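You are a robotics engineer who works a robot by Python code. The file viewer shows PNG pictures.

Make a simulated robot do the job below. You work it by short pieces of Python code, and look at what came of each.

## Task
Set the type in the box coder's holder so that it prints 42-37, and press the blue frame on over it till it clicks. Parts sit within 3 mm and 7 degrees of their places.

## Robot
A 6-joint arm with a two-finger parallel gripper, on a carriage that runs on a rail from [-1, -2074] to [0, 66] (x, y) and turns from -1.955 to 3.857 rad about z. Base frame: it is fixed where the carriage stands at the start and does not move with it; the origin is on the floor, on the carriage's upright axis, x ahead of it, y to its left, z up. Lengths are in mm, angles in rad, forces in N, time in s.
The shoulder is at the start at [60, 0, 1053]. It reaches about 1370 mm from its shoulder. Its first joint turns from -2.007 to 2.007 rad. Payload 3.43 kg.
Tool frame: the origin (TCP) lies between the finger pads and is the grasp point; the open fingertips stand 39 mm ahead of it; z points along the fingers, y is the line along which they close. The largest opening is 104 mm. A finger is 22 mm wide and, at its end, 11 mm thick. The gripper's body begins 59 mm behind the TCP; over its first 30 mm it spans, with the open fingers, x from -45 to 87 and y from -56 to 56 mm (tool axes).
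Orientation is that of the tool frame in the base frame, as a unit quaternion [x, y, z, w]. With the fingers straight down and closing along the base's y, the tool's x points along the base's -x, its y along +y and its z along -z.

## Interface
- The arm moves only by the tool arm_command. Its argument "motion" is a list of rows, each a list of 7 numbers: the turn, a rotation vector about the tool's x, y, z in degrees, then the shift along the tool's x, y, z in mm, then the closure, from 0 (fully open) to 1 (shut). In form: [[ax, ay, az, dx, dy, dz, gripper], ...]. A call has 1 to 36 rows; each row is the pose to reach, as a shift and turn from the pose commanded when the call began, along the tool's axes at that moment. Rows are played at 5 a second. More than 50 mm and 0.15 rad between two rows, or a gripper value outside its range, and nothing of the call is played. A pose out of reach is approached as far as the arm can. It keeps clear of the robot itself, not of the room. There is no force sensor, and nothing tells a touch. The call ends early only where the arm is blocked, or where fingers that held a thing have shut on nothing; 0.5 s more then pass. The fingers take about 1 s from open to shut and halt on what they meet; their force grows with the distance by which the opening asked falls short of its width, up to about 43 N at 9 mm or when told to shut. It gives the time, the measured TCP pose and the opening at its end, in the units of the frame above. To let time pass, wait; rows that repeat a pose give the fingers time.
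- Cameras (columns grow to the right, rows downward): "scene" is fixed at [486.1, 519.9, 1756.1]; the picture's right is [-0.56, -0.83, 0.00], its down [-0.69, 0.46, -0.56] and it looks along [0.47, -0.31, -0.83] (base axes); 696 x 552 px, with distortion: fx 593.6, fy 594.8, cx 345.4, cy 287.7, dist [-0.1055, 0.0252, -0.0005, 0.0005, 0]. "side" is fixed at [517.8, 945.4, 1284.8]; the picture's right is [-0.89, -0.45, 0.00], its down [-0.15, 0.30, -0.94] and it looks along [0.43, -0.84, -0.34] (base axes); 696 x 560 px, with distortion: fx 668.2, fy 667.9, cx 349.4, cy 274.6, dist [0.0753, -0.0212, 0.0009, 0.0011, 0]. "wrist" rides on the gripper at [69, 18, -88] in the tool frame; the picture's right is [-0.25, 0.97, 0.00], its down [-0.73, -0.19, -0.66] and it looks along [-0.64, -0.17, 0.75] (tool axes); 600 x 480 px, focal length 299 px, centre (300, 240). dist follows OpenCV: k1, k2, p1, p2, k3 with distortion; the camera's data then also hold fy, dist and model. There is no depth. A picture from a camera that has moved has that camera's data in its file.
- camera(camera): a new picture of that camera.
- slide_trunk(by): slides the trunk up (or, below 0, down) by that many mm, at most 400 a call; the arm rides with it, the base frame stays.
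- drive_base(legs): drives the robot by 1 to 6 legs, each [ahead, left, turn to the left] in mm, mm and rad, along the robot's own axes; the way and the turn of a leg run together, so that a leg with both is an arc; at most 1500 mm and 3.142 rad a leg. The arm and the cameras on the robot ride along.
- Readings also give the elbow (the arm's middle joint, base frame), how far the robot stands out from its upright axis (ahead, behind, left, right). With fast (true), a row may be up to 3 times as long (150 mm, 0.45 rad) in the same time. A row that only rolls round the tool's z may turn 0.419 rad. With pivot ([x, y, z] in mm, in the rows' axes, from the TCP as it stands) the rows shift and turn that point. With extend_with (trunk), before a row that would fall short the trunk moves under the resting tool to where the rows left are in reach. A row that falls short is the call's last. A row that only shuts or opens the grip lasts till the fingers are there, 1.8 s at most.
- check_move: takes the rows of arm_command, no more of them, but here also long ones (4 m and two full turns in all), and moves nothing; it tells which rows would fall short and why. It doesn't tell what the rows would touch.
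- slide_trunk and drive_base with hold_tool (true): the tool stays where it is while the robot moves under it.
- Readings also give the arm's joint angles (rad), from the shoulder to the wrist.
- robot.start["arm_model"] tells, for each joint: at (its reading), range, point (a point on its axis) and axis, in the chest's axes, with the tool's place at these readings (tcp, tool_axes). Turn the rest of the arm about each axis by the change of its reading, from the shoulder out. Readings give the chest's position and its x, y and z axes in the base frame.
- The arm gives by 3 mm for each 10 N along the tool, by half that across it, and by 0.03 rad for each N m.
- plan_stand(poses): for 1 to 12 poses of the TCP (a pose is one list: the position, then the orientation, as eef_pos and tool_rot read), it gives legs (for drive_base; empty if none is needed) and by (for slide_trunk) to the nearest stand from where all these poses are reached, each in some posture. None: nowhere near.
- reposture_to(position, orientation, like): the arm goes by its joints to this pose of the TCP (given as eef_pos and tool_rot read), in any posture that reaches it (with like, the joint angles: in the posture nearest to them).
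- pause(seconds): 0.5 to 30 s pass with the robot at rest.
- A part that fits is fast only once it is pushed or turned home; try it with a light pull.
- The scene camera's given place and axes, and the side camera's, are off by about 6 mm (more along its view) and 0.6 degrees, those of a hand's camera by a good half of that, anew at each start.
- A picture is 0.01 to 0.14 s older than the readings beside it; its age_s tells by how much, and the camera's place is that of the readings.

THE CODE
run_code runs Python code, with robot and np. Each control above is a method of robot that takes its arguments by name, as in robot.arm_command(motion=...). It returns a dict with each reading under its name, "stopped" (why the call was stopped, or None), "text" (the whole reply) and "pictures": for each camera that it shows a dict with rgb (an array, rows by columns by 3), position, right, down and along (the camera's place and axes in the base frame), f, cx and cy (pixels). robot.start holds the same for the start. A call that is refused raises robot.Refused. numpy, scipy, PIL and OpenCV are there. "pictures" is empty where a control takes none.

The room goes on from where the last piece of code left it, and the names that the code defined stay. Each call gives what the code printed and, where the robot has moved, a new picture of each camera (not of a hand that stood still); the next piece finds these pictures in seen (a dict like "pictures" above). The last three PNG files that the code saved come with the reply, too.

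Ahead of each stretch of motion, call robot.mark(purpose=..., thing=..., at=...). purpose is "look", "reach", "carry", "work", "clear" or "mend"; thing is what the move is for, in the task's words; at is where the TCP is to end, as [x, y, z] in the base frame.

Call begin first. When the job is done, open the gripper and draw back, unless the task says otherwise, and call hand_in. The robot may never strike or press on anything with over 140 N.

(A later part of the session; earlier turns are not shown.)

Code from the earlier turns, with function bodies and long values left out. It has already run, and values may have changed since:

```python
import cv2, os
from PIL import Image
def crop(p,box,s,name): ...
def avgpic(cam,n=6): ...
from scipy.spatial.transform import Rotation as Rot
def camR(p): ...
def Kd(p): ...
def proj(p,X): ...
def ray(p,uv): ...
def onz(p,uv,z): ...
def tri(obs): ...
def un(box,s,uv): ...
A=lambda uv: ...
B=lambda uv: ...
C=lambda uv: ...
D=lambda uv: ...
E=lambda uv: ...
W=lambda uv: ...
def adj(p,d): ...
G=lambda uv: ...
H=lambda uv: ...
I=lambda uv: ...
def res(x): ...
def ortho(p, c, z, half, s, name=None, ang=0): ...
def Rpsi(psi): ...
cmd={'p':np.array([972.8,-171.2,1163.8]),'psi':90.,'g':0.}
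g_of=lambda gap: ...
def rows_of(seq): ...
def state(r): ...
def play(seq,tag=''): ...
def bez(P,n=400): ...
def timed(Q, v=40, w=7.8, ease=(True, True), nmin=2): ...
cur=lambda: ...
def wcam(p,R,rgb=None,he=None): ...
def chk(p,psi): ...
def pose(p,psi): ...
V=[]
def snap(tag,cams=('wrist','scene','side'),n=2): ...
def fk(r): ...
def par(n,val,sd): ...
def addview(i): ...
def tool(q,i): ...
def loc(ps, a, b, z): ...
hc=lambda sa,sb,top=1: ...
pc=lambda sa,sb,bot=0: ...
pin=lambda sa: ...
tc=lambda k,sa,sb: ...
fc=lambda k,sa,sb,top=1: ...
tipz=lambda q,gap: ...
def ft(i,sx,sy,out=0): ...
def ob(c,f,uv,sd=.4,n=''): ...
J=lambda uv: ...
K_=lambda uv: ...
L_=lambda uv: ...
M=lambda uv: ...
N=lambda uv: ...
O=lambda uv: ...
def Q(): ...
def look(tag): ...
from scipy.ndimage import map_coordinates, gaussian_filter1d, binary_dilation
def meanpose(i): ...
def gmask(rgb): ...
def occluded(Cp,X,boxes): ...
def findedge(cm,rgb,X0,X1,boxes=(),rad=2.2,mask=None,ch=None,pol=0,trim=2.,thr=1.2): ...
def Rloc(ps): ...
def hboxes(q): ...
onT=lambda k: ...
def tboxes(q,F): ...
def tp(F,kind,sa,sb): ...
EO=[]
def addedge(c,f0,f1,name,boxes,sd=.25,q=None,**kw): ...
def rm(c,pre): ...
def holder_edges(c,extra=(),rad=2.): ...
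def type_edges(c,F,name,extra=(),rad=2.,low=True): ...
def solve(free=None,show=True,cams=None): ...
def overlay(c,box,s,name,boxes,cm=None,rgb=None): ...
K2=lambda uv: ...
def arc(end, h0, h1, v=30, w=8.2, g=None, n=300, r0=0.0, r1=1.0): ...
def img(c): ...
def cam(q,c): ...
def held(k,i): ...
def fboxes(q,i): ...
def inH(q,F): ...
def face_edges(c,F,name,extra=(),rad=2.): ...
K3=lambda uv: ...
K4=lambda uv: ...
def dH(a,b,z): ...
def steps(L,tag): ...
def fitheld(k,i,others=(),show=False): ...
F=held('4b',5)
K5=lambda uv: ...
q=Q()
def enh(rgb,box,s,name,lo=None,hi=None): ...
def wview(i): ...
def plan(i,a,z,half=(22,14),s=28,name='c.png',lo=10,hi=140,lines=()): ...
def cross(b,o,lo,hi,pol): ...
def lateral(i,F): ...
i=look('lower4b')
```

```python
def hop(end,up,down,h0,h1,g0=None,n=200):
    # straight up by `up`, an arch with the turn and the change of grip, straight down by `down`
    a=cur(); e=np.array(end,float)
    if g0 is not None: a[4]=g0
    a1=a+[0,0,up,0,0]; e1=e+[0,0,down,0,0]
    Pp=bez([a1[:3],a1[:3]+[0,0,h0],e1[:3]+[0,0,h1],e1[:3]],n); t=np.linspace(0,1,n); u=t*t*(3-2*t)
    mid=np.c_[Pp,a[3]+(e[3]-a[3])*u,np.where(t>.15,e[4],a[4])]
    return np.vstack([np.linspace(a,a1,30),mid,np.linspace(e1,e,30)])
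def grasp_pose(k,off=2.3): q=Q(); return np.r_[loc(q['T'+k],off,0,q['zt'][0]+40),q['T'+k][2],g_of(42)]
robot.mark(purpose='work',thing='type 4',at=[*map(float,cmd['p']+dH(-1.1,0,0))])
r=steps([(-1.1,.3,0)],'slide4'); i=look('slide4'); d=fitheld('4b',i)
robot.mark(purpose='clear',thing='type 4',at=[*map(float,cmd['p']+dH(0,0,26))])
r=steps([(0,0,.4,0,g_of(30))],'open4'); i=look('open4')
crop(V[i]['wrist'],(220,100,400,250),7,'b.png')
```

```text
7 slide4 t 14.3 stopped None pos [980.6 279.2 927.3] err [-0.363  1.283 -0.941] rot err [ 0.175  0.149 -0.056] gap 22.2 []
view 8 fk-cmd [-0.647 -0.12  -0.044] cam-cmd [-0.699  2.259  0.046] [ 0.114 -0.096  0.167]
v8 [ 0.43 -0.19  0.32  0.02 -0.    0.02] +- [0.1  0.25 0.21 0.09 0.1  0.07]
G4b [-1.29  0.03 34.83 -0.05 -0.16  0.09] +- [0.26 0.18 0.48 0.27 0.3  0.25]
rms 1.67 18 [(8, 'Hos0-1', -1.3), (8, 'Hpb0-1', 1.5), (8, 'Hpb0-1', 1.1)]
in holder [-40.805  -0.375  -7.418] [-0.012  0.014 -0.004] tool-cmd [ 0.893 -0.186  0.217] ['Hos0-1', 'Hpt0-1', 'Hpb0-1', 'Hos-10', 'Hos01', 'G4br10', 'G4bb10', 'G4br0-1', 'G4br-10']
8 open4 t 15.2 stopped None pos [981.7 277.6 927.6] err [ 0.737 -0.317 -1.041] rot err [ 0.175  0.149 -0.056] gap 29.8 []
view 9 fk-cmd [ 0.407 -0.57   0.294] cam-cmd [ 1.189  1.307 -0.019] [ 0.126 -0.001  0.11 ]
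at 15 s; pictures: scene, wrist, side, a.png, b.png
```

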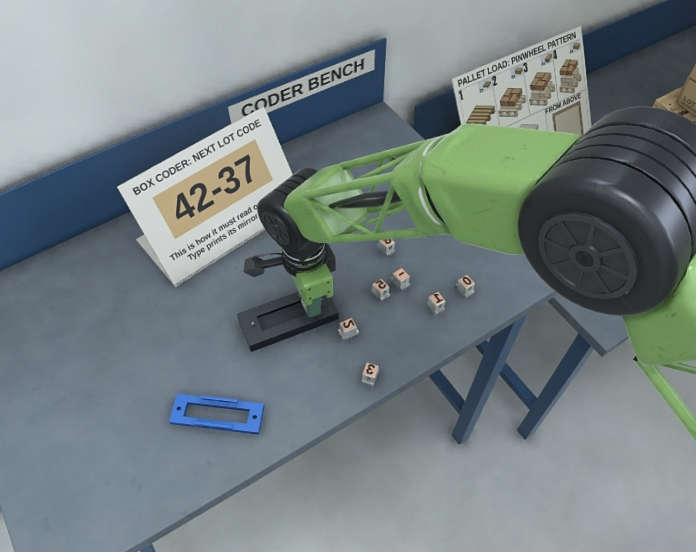

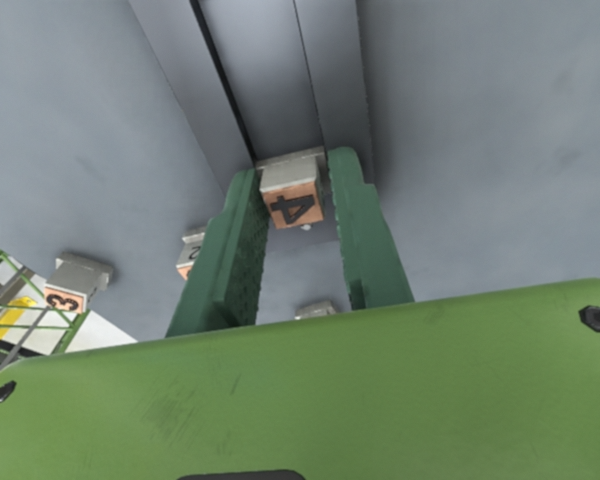

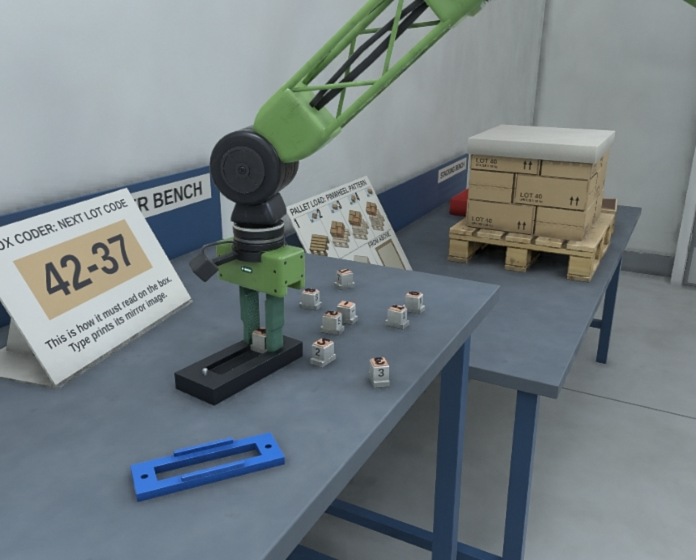

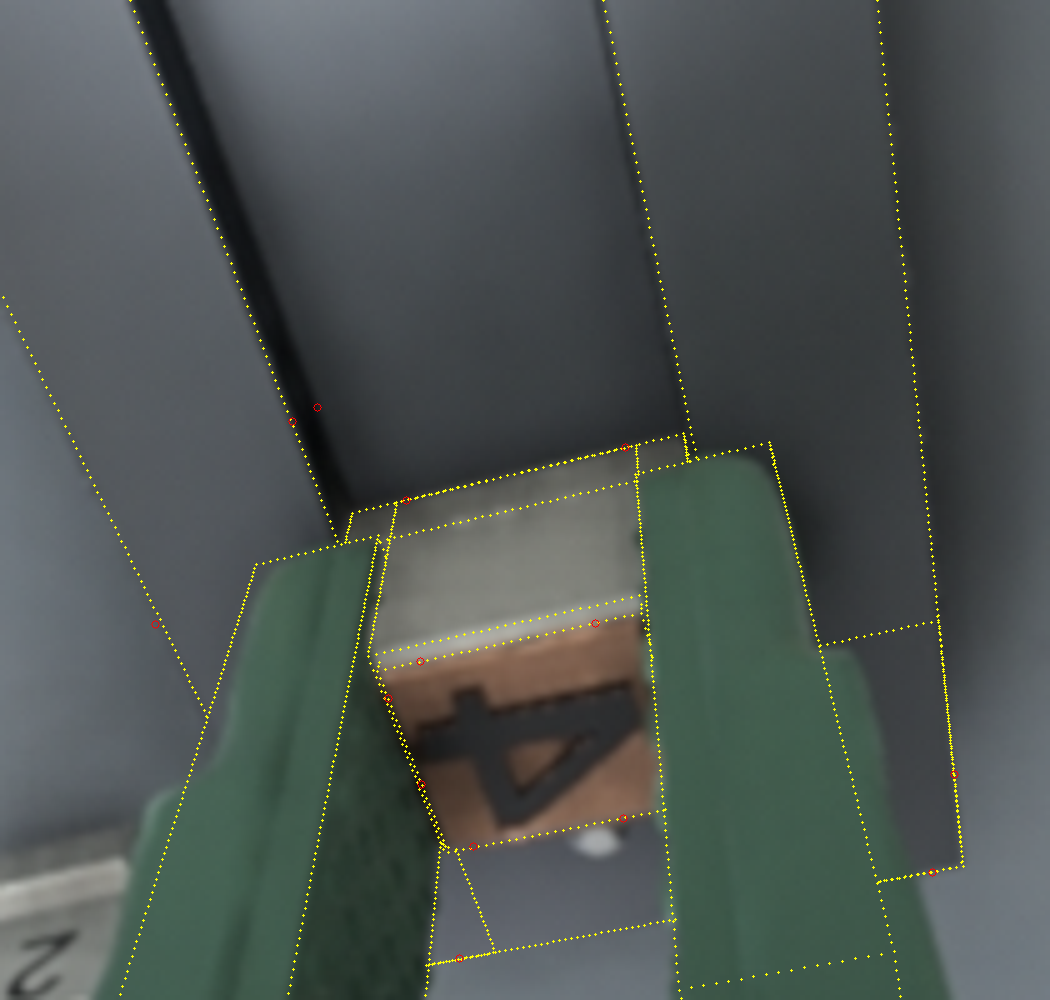

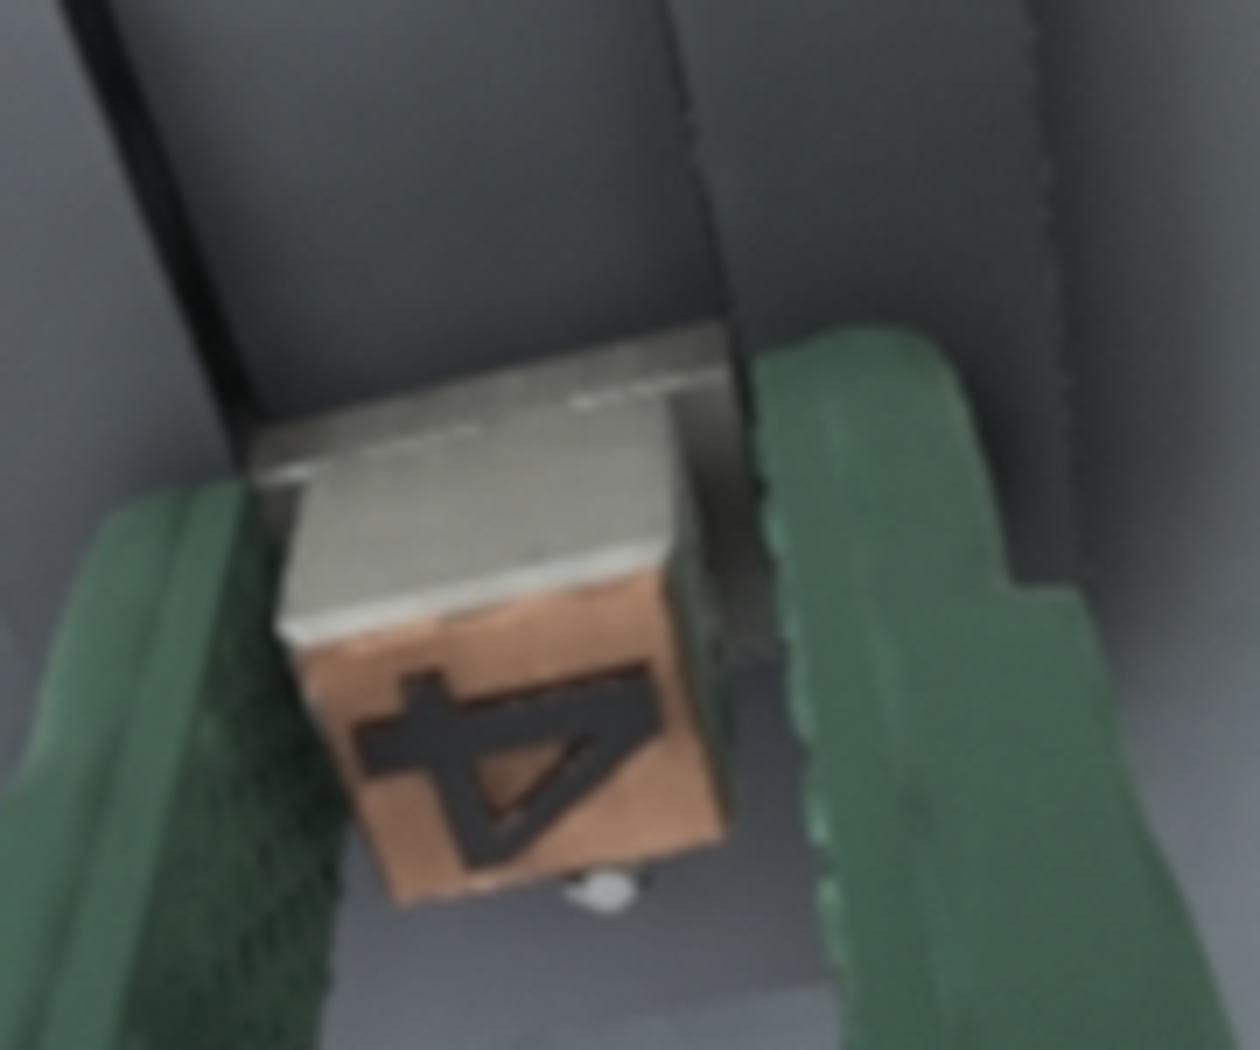

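```python
def seated(k):
    def F(q):
        s=q['S'+k]; ps=np.r_[loc(q['H'],s[0],s[1],0)[:2],q['H'][2]+s[2]]; return loc(ps,0,0,q['zt'][0]+q['Hd'][2]-q['Hd'][5]),Rloc(ps)
    return F
par('S4',[-40.6,0,0],[1.5,.6,1.5]); i=9; meanpose(9)
for it in range(3):
    q=Q(); holder_edges(9,tboxes(q,seated('4'))+fboxes(q,9),rad=3.5 if it==0 else 2); type_edges(9,seated('4'),'S4',fboxes(q,9),rad=3 if it==0 else 2); face_edges(9,seated('4'),'S4',fboxes(q,9))
    solve(['v9','S4'],cams=[9],show=it==2)
for i in range(5,10): type_edges(i,onT('3'),'T3',low=False,rad=2.5)
ob(9,pin(-1),K2((611,890)),.5,'pin2'); ob(7,pin(-1),un((190,60),5,(600,844)),.5,'pin2')
ob(9,ft(9,1,1),K2((753,358)),.5,'tip'); ob(9,ft(9,1,-1),K2((250,478)),.6,'tip')
solve(show=['he','zt','H','Hd','Td','Tr','G4','G4b','S4','T3','T2','tip','fy'])
q=Q()
for i in range(4,10): print(i,'tool-cmd',Rloc(q['H']).T@(tool(q,i)[0]-V[i]['cmd']['p']),'tool',Rloc(q['H']).T@(tool(q,i)[0]-loc(q['H'],0,0,q['zt'][0]+q['Hd'][2])),V[i]['st']['joint angles'],V[i]['st']['chest position'],V[i]['st']['chest axes'][0])
for i in range(5,9): print(inH(q,held('4b',i)))
print(tipz(q,30)); im=plan(9,-30,0)
overlay(9,(220,100,400,250),7,'a.png',hboxes(q)+tboxes(q,seated('4'))+fboxes(q,9))
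```

```text
v9 [ 0.1  -0.18 -0.01  0.    0.03  0.03] +- [0.1  0.23 0.17 0.09 0.1  0.08]
S4 [-40.78  -0.53   0.15] +- [0.19 0.11 0.36]
rms 1.63 20 [(9, 'Hos0-1', -1.2), (9, 'Hpb0-1', 1.4), (9, 'Hpb0-1', 1.1)]
he [-4.55 -0.12 -1.96  0.21  0.27 -0.18] +- [0.29 0.18 0.55 0.06 0.1  0.07]
zt [880.16] +- [0.57]
H [987.39 317.89  -9.19] +- [0.18 0.2  0.08]
Hd [159.35  67.71  21.   100.99  31.21   8.22  61.26   7.63] +- [0.28 0.14 0.22 0.24 0.09 0.17 0.2  0.3 ]
Td [19.79 22.   26.   30.44  6.95] +- [0.27 5.   5.   0.16 0.63]
T2 [909.71 246.26  82.13] +- [0.36 0.38 2.14]
T3 [821.27 261.99 -52.38] +- [0.37 0.31 0.35]
tip [39.05  0.18] +- [0.51 0.  ]
fy [0.64] +- [0.09]
Tr [18.45 20.5  27.42] +- [0.07 0.06 0.23]
G4 [-1.62  0.01 39.41 -0.28 -0.01  0.14] +- [0.23 0.13 0.52 0.26 0.3  0.23]
G4b [-1.24  0.11 34.54 -0.23  0.13  0.17] +- [0.24 0.16 0.58 0.28 0.23 0.21]
S4 [-41.35  -0.62   0.15] +- [0.26 0.11 0.35]
rms 0.92 566 [(1, 'Hpb10', -1.0), (2, 'Hps01', -0.8), (3, 'Hps01', -0.8), (4, 'Hos0-1', -0.8), (5, 'Hos0-1', -0.9), (5, 'T3r-10', -0.8), (6, 'Hos0-1', -0.8), (8, 'Hos0-1', -0.9)]
4 tool-cmd [ 0.496 -0.235 -0.541] tool [-36.194  -0.304  44.044] [0.047, 0.935, 0.0, 1.349, 0.0, 0.859, 2.007] [-0.3, -0.3, 1053.6] [0.9478, 0.3188, 0.0002]
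5 tool-cmd [ 0.95   0.296 -0.188] tool [-37.139   0.529  33.197] [0.049, 0.946, 0.0, 1.353, 0.0, 0.845, 2.005] [-0.2, -0.2, 1053.6] [0.9478, 0.3188, 0.0]
6 tool-cmd [0.412 0.205 0.511] tool [-38.478  -0.061  34.897] [0.051, 0.942, 0.0, 1.354, 0.0, 0.845, 2.004] [-0.2, -0.3, 1053.6] [0.9478, 0.3188, 0.0]
7 tool-cmd [ 0.299 -0.052  0.174] tool [-39.091  -0.317  27.259] [0.051, 0.949, 0.0, 1.36, 0.0, 0.834, 2.004] [-0.1, -0.2, 1053.6] [0.9478, 0.3188, -0.0001]
8 tool-cmd [ 0.785 -0.33   0.13 ] tool [-39.705  -0.294  27.216] [0.052, 0.949, 0.0, 1.36, 0.003, 0.833, 2.0] [-0.3, -0.1, 1053.6] [0.9477, 0.319, 0.0001]
9 tool-cmd [-0.003  0.783 -0.283] tool [-40.493   0.819  27.202] [0.052, 0.949, 0.0, 1.358, 0.002, 0.834, 2.0] [-0.2, -0.3, 1053.6] [0.9479, 0.3187, 0.0001]
(array([-38.314,   0.631,  -1.348]), array([-0.053, -0.231, -0.207]))
(array([-39.68 ,   0.062,   0.353]), array([-0.075, -0.187, -0.244]))
(array([-40.266,  -0.215,  -7.286]), array([-0.08 , -0.231, -0.208]))
(array([-40.831,  -0.177,  -7.331]), array([-0.053, -0.312, -0.232]))
26.04044620201711
at 15 s; pictures: c.png, a.png
```

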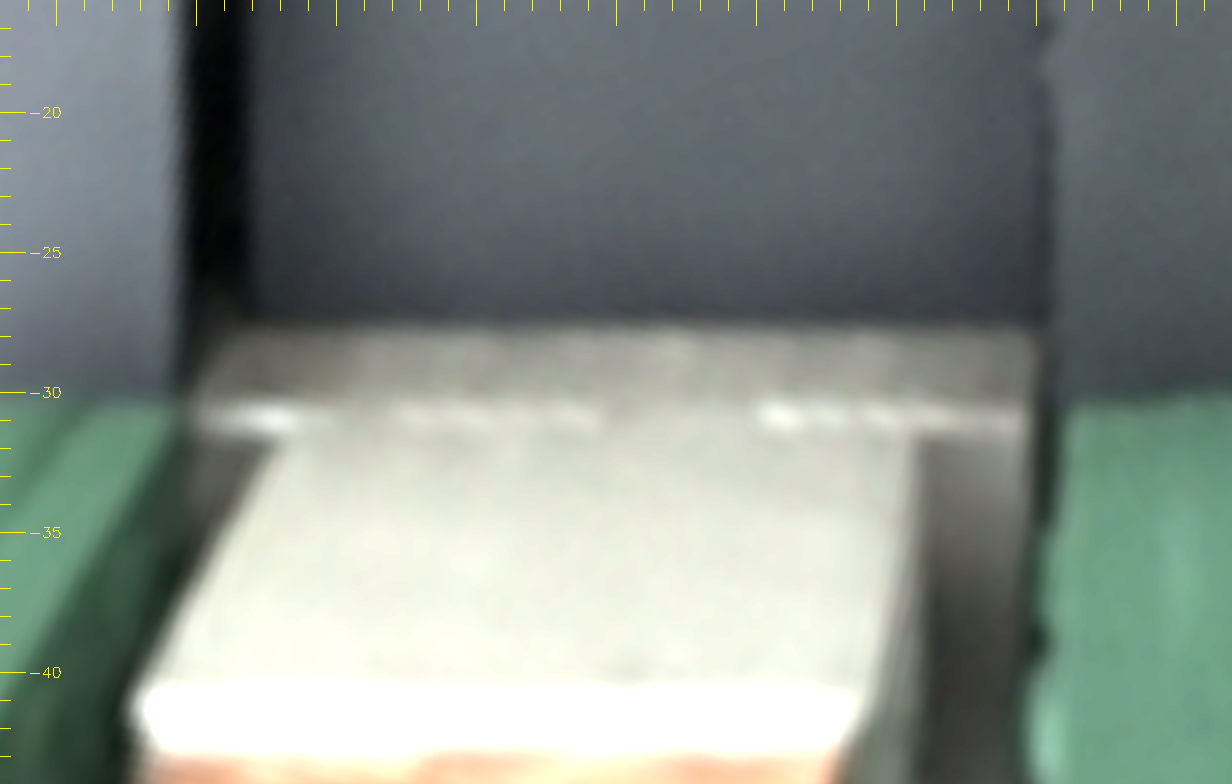

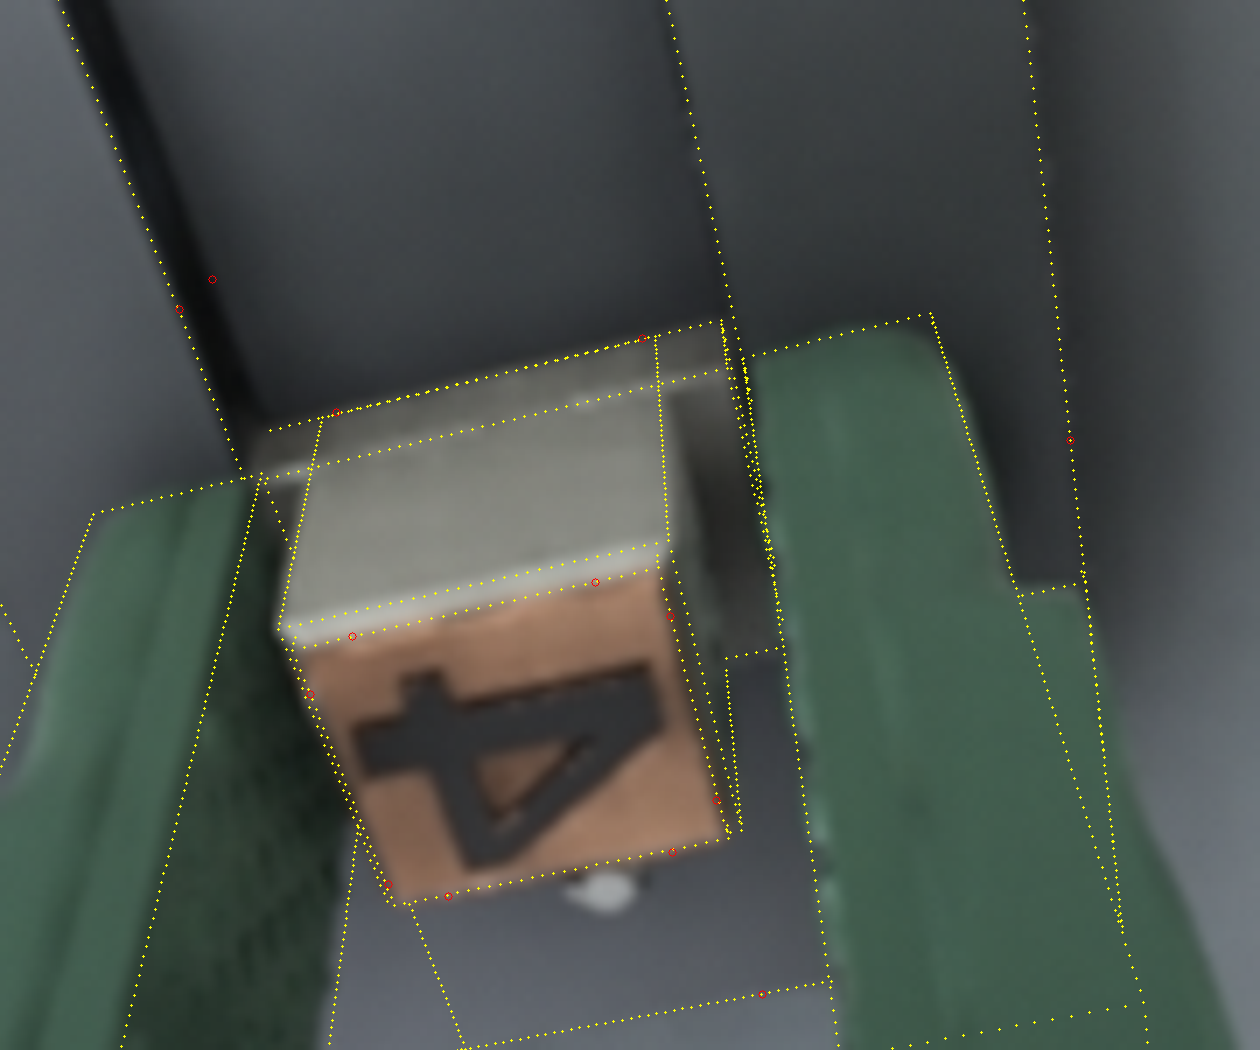

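```python
e=grasp_pose('2',2.6); robot.mark(purpose='reach',thing='type 2',at=[*map(float,e[:3])])
seq=timed(hop(e,27,26,24,34),v=20,w=8.3)
for s_ in seq: print(s_[0].round(1),round(s_[1],1),round(s_[2],2))
r=play(seq,'at2'); i=look('at2')
def fitloose(k,i,others=()):
    meanpose(i); F=onT(k)
    for it in range(3):
        q=Q(); ex=fboxes(q,i)+[b for o in others for b in tboxes(q,o)]
        holder_edges(i,tboxes(q,F)+ex,rad=3.5 if it==0 else 2); type_edges(i,F,'T'+k,ex,rad=(4,2.5,2)[it]); face_edges(i,F,'T'+k,ex)
        solve(['v%d'%i,'T'+k],show=it==2 and ['T'+k,'v%d'%i])
    q=Q(); p,R=tool(q,i); o,Ro=F(q); g=R.T@(o-p); print('in tool',g,np.degrees(Rot.from_matrix(R.T@Ro@np.diag([1,1,-1.])).as_rotvec()),[o[4] for o in EO if o[0]==i][::2])
    overlay(i,(220,100,400,250),6,'a.png',hboxes(q)+tboxes(q,F)+ex); return g
g2=fitloose('2',i,[seated('4')])
```

```text
[981.  277.9 935.6] -9.1 0.71
[981.  277.9 949.4] -9.1 0.71
[977.1 276.3 964.3] -4.3 0.71
[970.4 273.5 968.6] 3.9 0.6
[963.8 270.6 970.9] 12.1 0.6
[957.2 267.8 972.2] 20.3 0.6
[950.5 265.  972.7] 28.5 0.6
[943.9 262.2 972.6] 36.7 0.6
[937.3 259.4 971.9] 44.9 0.6
[930.6 256.6 970.5] 53.1 0.6
[924.  253.8 968.2] 61.3 0.6
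[917.4 251.  964.5] 69.5 0.6
[910.8 248.1 958. ] 77.7 0.6
[907.1 246.6 940.9] 82.1 0.6
[907.1 246.6 927.1] 82.1 0.6
[907.1 246.6 920.2] 82.1 0.6
9 at2 t 18.8 stopped None pos [908.  246.5 919.1] err [ 0.868 -0.115 -1.059] rot err [0.    0.    0.075] gap 41.6 []
view 10 fk-cmd [-0.681 -0.329  0.142] cam-cmd [-0.353  0.348 -0.677] [-0.008  0.075  0.127]
v10 [-0.07  0.68  0.4  -0.05  0.01  0.03] +- [0.15 0.15 0.17 0.08 0.08 0.07]
T2 [909.68 246.23  83.  ] +- [0.12 0.14 0.31]
rms 0.99 598 [(1, 'Hpb10', -1.0), (2, 'Hps01', -0.8), (3, 'Hps01', -0.8), (4, 'Hos0-1', -0.8), (5, 'Hos0-1', -0.9), (5, 'T3r-10', -0.8), (6, 'Hos0-1', -0.8), (8, 'Hos0-1', -0.9), (10, 'Hpb10', -0.9), (10, 'Hpb10', -1.3), (10, 'Hps0-1', 0.9), (10, 'Hpt01', 1.0), (10, 'Hpt01', 1.0), (10, 'Hpb01', -1.2), (10, 'Hpb01', -1.2)]
in tool [-2.797 -0.711 40.084] [-0.069 -0.046 -0.758] ['Hpt10', 'Hpb10', 'Hot0-1', 'Hob0-1', 'Hps0-1', 'Hos-10', 'Hpt01', 'Hpb01', 'T2r10', 'T2b10', 'T2r0-1', 'T2f0-1', 'T2r-10', 'T2r01', 'T2b01', 'T2v-1']
at 19 s; pictures: scene, wrist, side, a.png
```

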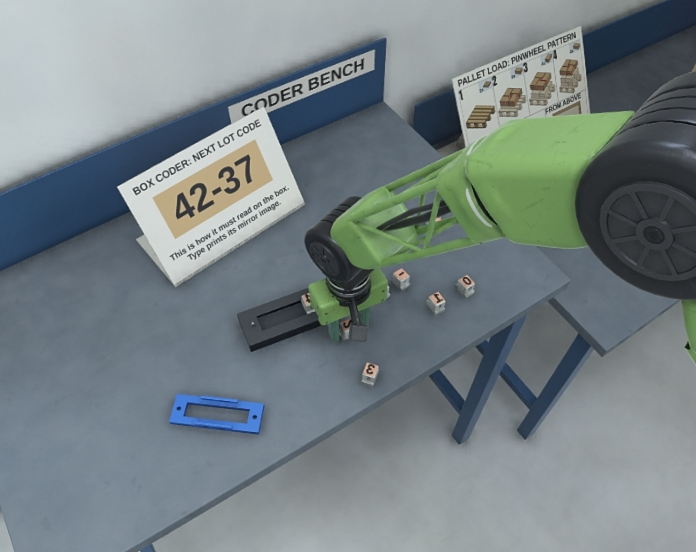

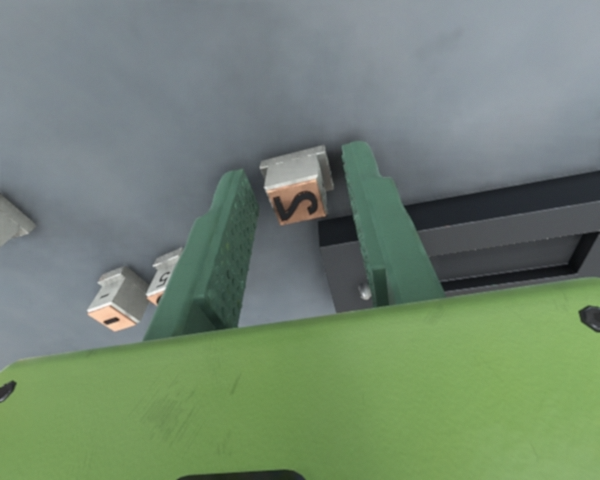

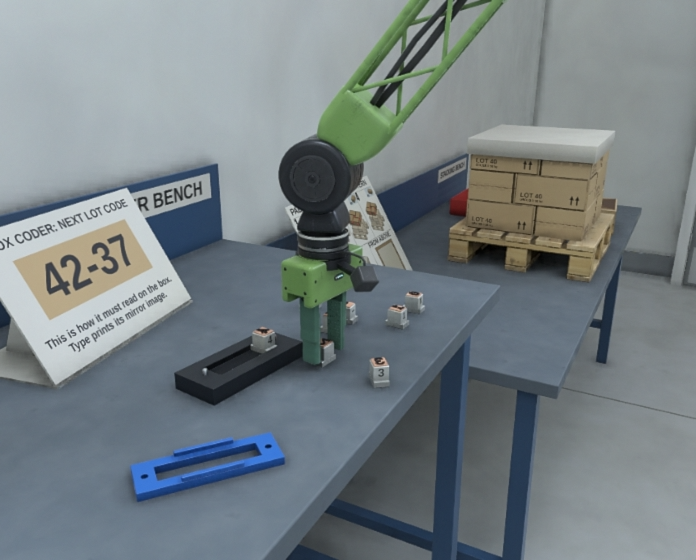

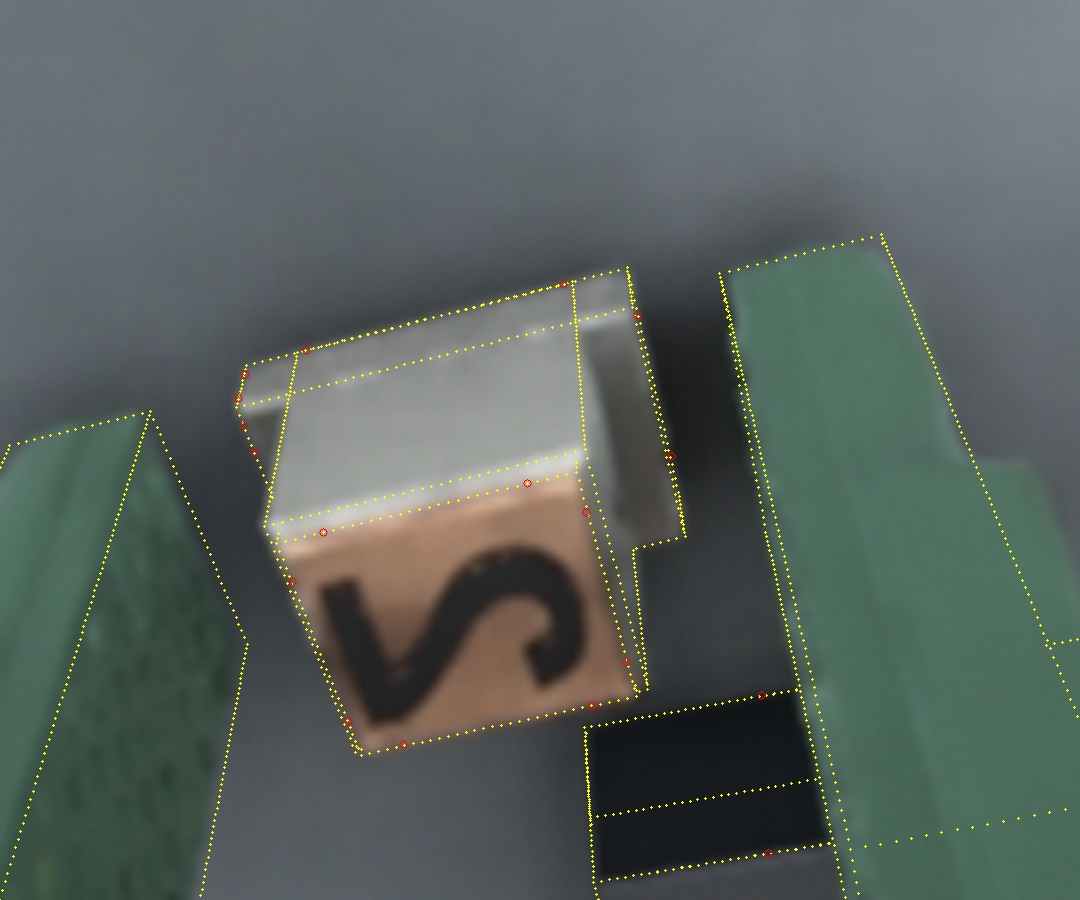

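```python
def carry(k,g,a_slot,margin,h0=38,h1=20,v=22,hov=2.2,up=26):
    r=play([(cmd['p'],cmd['psi'],1.)],'close'+k); assert 19<r['finger_gap']<24
    q=Q(); zH=q['zt'][0]+q['Hd'][2]
    robot.mark(purpose='carry',thing='type '+k,at=[*map(float,loc(q['H'],a_slot-g[0],0,zH+g[2]-7.7))])
    tgt=loc(q['H'],a_slot+margin-g[0],0,zH+g[2]+hov)
    seq=timed(hop([*tgt,q['H'][2],1],up,24,h0,h1),v=v,w=8.3); print(len(seq))
    r=play(seq,'hover'+k); i=look('hover'+k)
    par('G'+k,[g[0],0,g[2],0,0,0],[.5,.3,.4,.3,1,.3]); return i
i=carry('2',g2,-21,3)
d=fitheld('2',i,[seated('4')]); lateral(i,held('2',i)); crop(V[i]['side'],(200,290,330,390),8,'b.png')
```

```text
10 close2 t 19.6 stopped None pos [908.  246.4 919.2] err [ 0.868 -0.215 -0.959] rot err [0.    0.    0.075] gap 22.2 []
16
11 hover2 t 23.3 stopped None pos [985.9 303.7 942.4] err [ 0.934  0.815 -1.039] rot err [0.087 0.074 0.181] gap 22.2 []
view 11 fk-cmd [ 0.637  0.024 -0.579] cam-cmd [ 0.636  0.301 -0.807] [ 0.099 -0.039  0.177]
v11 [ 0.39 -0.01  0.16  0.03 -0.    0.  ] +- [0.12 0.28 0.23 0.09 0.1  0.07]
G2 [-2.05 -0.09 40.2  -0.03  0.12  0.05] +- [0.18 0.15 0.38 0.29 0.29 0.26]
rms 0.94 16 []
in holder [-16.645   1.056   1.645] [ 0.133 -0.246 -0.002] tool-cmd [ 0.521  1.155 -0.436] ['Hos0-1', 'Hpt0-1', 'Hpb0-1', 'Hos-10', 'Hos01', 'G2r10', 'G2b10', 'G2v-1']
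{'pocket5': (-15.53, 15.66, 'mid', 0.06), 'pocket25': (-15.66, 15.72, 'mid', 0.03), 'foot': (-14.09, 16.34, 'mid', 1.12)}
at 23 s; pictures: scene, wrist, side, a.png, b.png
```

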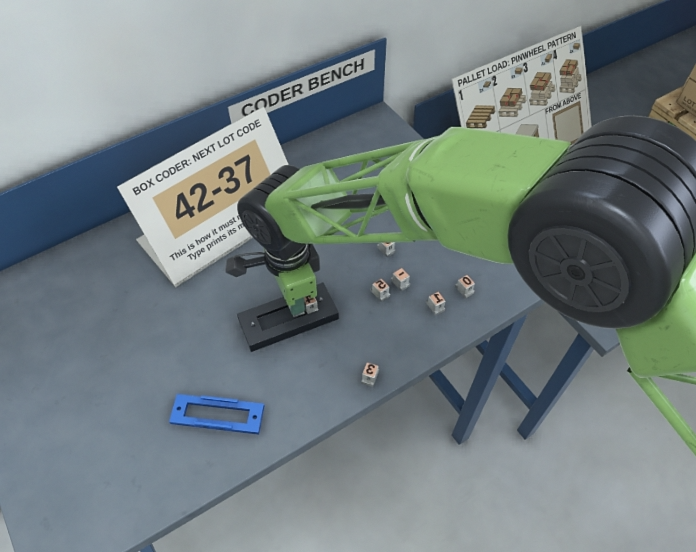

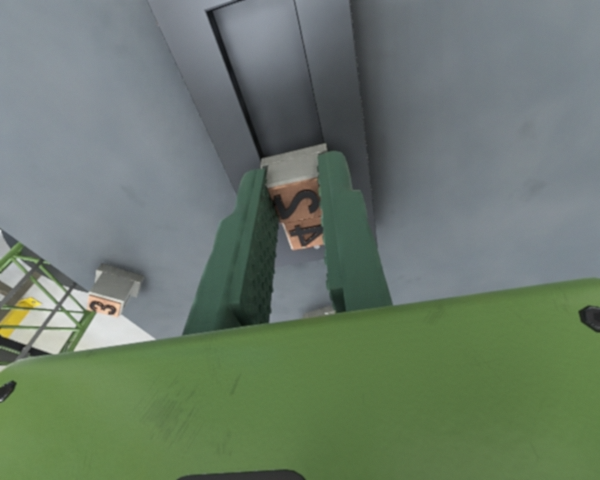

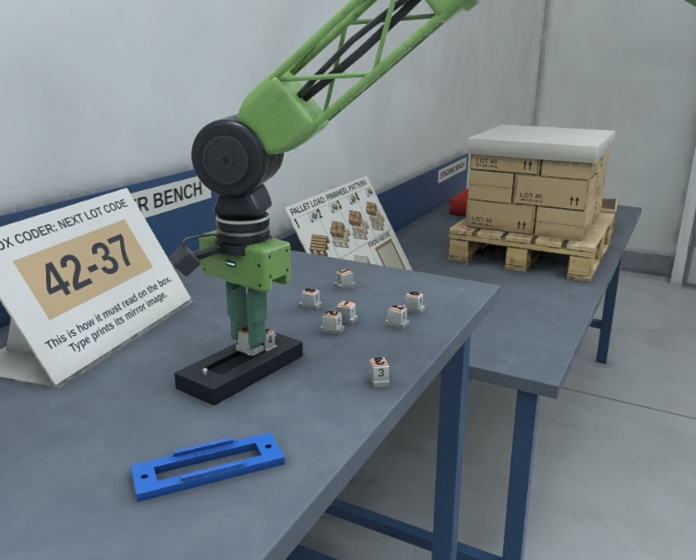

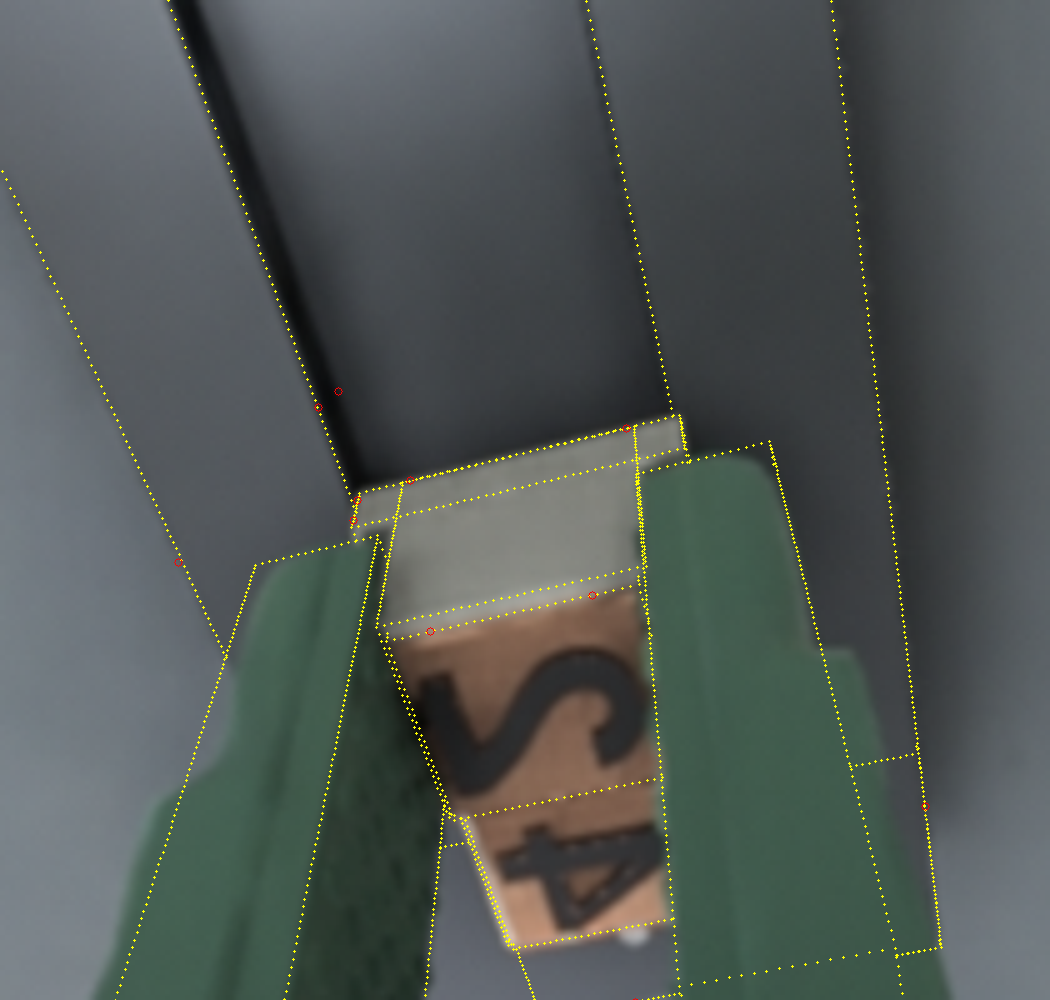

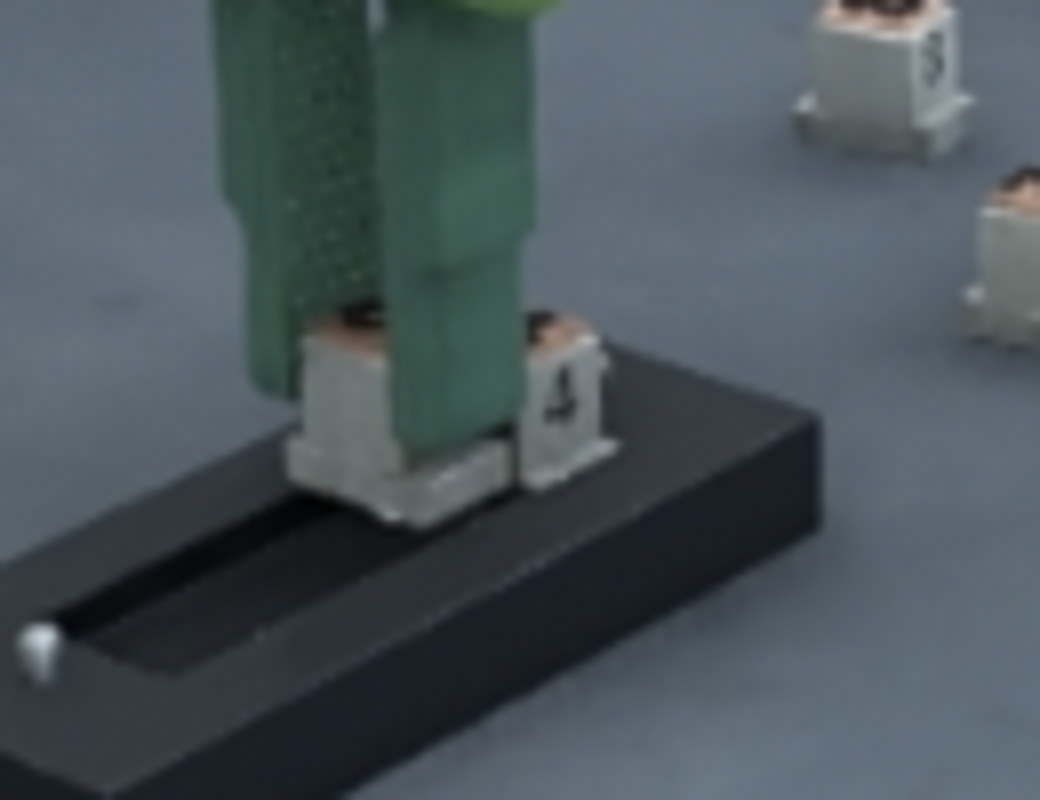

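```python
r=steps([(-.5,-.5,-.3),(-1,-1.0,-.6)],'centre2'); i=look('centre2')
d=fitheld('2',i,[seated('4')]); lateral(i,held('2',i)); print(V[i-1]['st']['joint angles'],r['joint angles'])
```

```text
12 centre2 t 23.8 stopped None pos [985.6 302.7 941.3] err [ 1.781  0.643 -1.539] rot err [0.087 0.074 0.181] gap 22.2 []
view 12 fk-cmd [1.251 0.688 0.816] cam-cmd [ 1.571  1.48  -0.778] [ 0.196 -0.162  0.175]
v12 [-0.07 -0.29 -0.09 -0.02  0.01  0.02] +- [0.12 0.29 0.21 0.09 0.1  0.07]
G2 [-2.05 -0.06 40.21 -0.05  0.17  0.09] +- [0.18 0.15 0.38 0.29 0.29 0.26]
rms 0.96 16 [(12, 'Hos0-1', -0.8)]
in holder [-17.318   0.423   1.094] [ 0.105 -0.297 -0.094] tool-cmd [ 0.851  1.445 -0.378] ['Hos0-1', 'Hpt0-1', 'Hpb0-1', 'Hos-10', 'Hos01', 'G2r10', 'G2b10', 'G2v-1']
{'pocket5': (-15.59, 15.72, 'mid', 0.06), 'pocket25': (-15.66, 15.72, 'mid', 0.03), 'foot': (-14.78, 15.66, 'mid', 0.44)}
[0.028, 0.951, 0.0, 1.316, 0.002, 0.874, 2.023] [0.028, 0.949, 0.0, 1.319, 0.002, 0.871, 2.023]
at 24 s; pictures: scene, wrist, side, a.png
```

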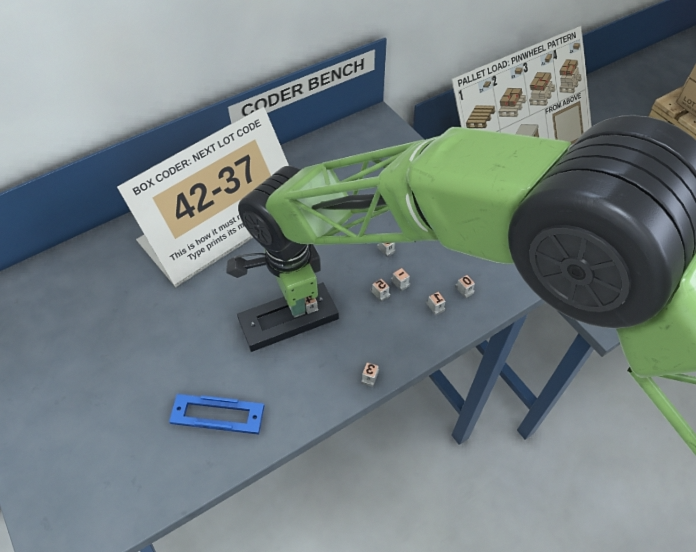

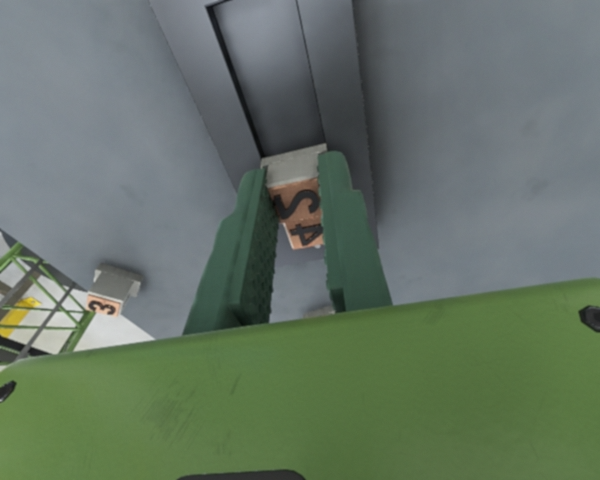

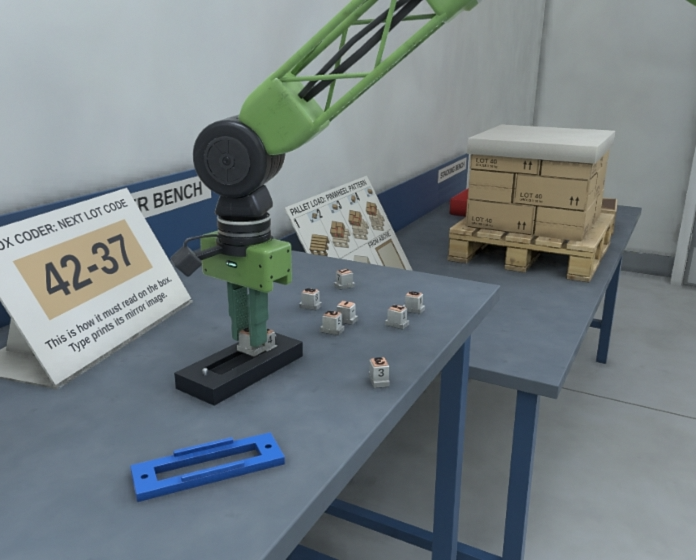

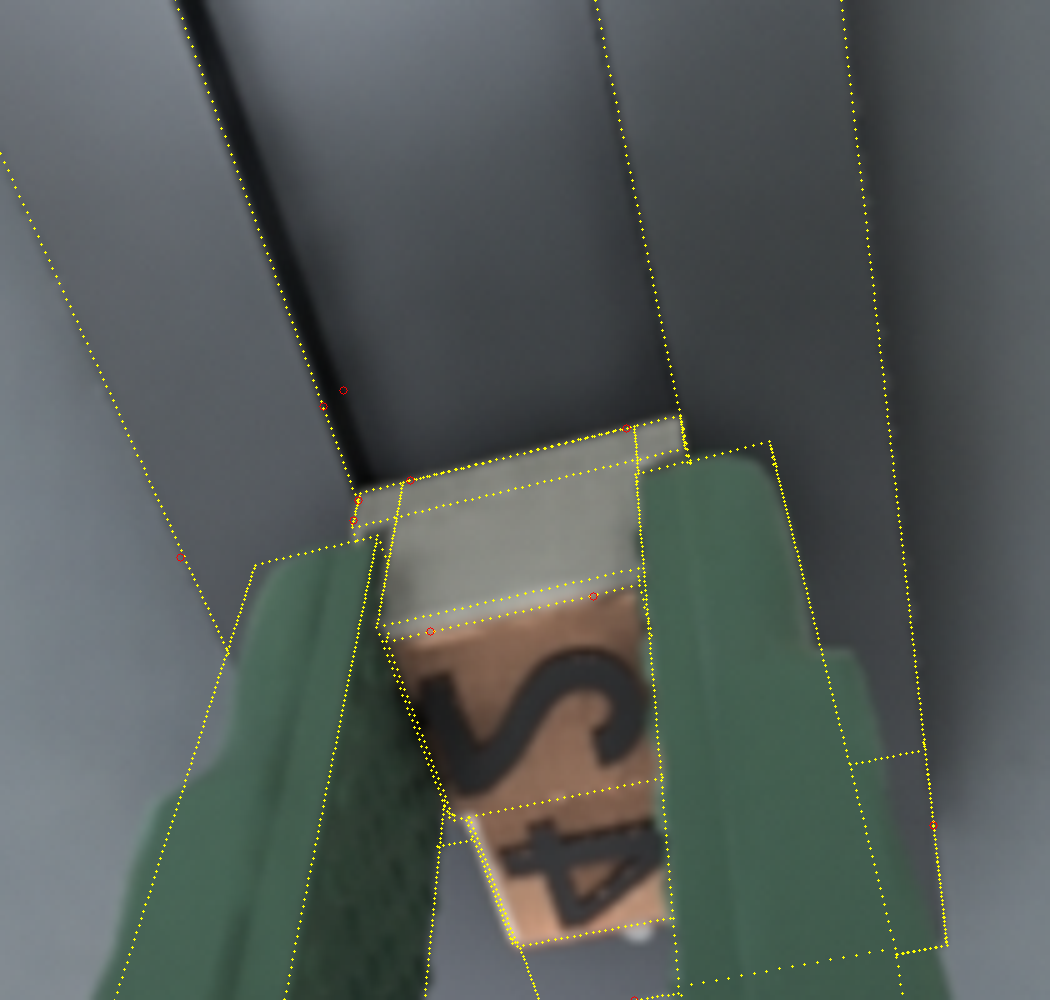

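```python
def slip(i,j):
    a=img(i).astype(np.float32); b=img(j).astype(np.float32); f=lambda x:(x[...,0]-x[...,2])
    t=f(a)[176:212,280:314]; m=cv2.matchTemplate(f(b)[166:226,274:320],t,cv2.TM_CCOEFF_NORMED); m=cv2.resize(m,None,fx=10,fy=10,interpolation=cv2.INTER_CUBIC)
    y,x=np.unravel_index(m.argmax(),m.shape); s=np.array([(x+.5)/10-.5-6,(y+.5)/10-.5-10]); print('slip px',s,m.max()); return s
slip(4,5)
r=steps([(-.2,-.5,-.3),(-.4,-.5,-1.2),(-.6,-.5,-2.3),(-.8,-.5,-3.6)],'enter2'); i=look('enter2'); s=slip(i-1,i)
d=fitheld('2',i,[seated('4')]); lateral(i,held('2',i));
```

```text
slip px [-0.65  6.35] 0.99316263
13 enter2 t 25.0 stopped None pos [983.8 302.1 939.1] err [ 0.602  0.752 -0.139] rot err [0.087 0.074 0.181] gap 22.2 []
view 13 fk-cmd [ 1.21  -1.235 -0.02 ] cam-cmd [ 0.936  1.353 -0.561] [ 0.14  -0.055  0.272]
slip px [ 0.25 -0.15] 0.99971503
v13 [ 0.18 -0.03 -0.28  0.01 -0.    0.  ] +- [0.12 0.45 0.23 0.1  0.1  0.07]
G2 [-2.2  -0.07 40.65 -0.07  0.25  0.11] +- [0.19 0.16 0.38 0.29 0.29 0.26]
rms 1.01 16 []
in holder [-18.725  -0.411  -2.877] [ 0.09  -0.339 -0.08 ] tool-cmd [ 0.408  1.143 -0.31 ] ['Hos0-1', 'Hpt0-1', 'Hpb0-1', 'Hos01', 'G2r10', 'G2b10', 'G2r-10', 'G2v-1']
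{'pocket5': (-15.59, 15.66, 'mid', 0.03), 'pocket25': (-15.66, 15.72, 'mid', 0.03), 'foot': (-15.59, 14.78, 'mid', -0.41)}
at 25 s; pictures: scene, wrist, side, a.png
```

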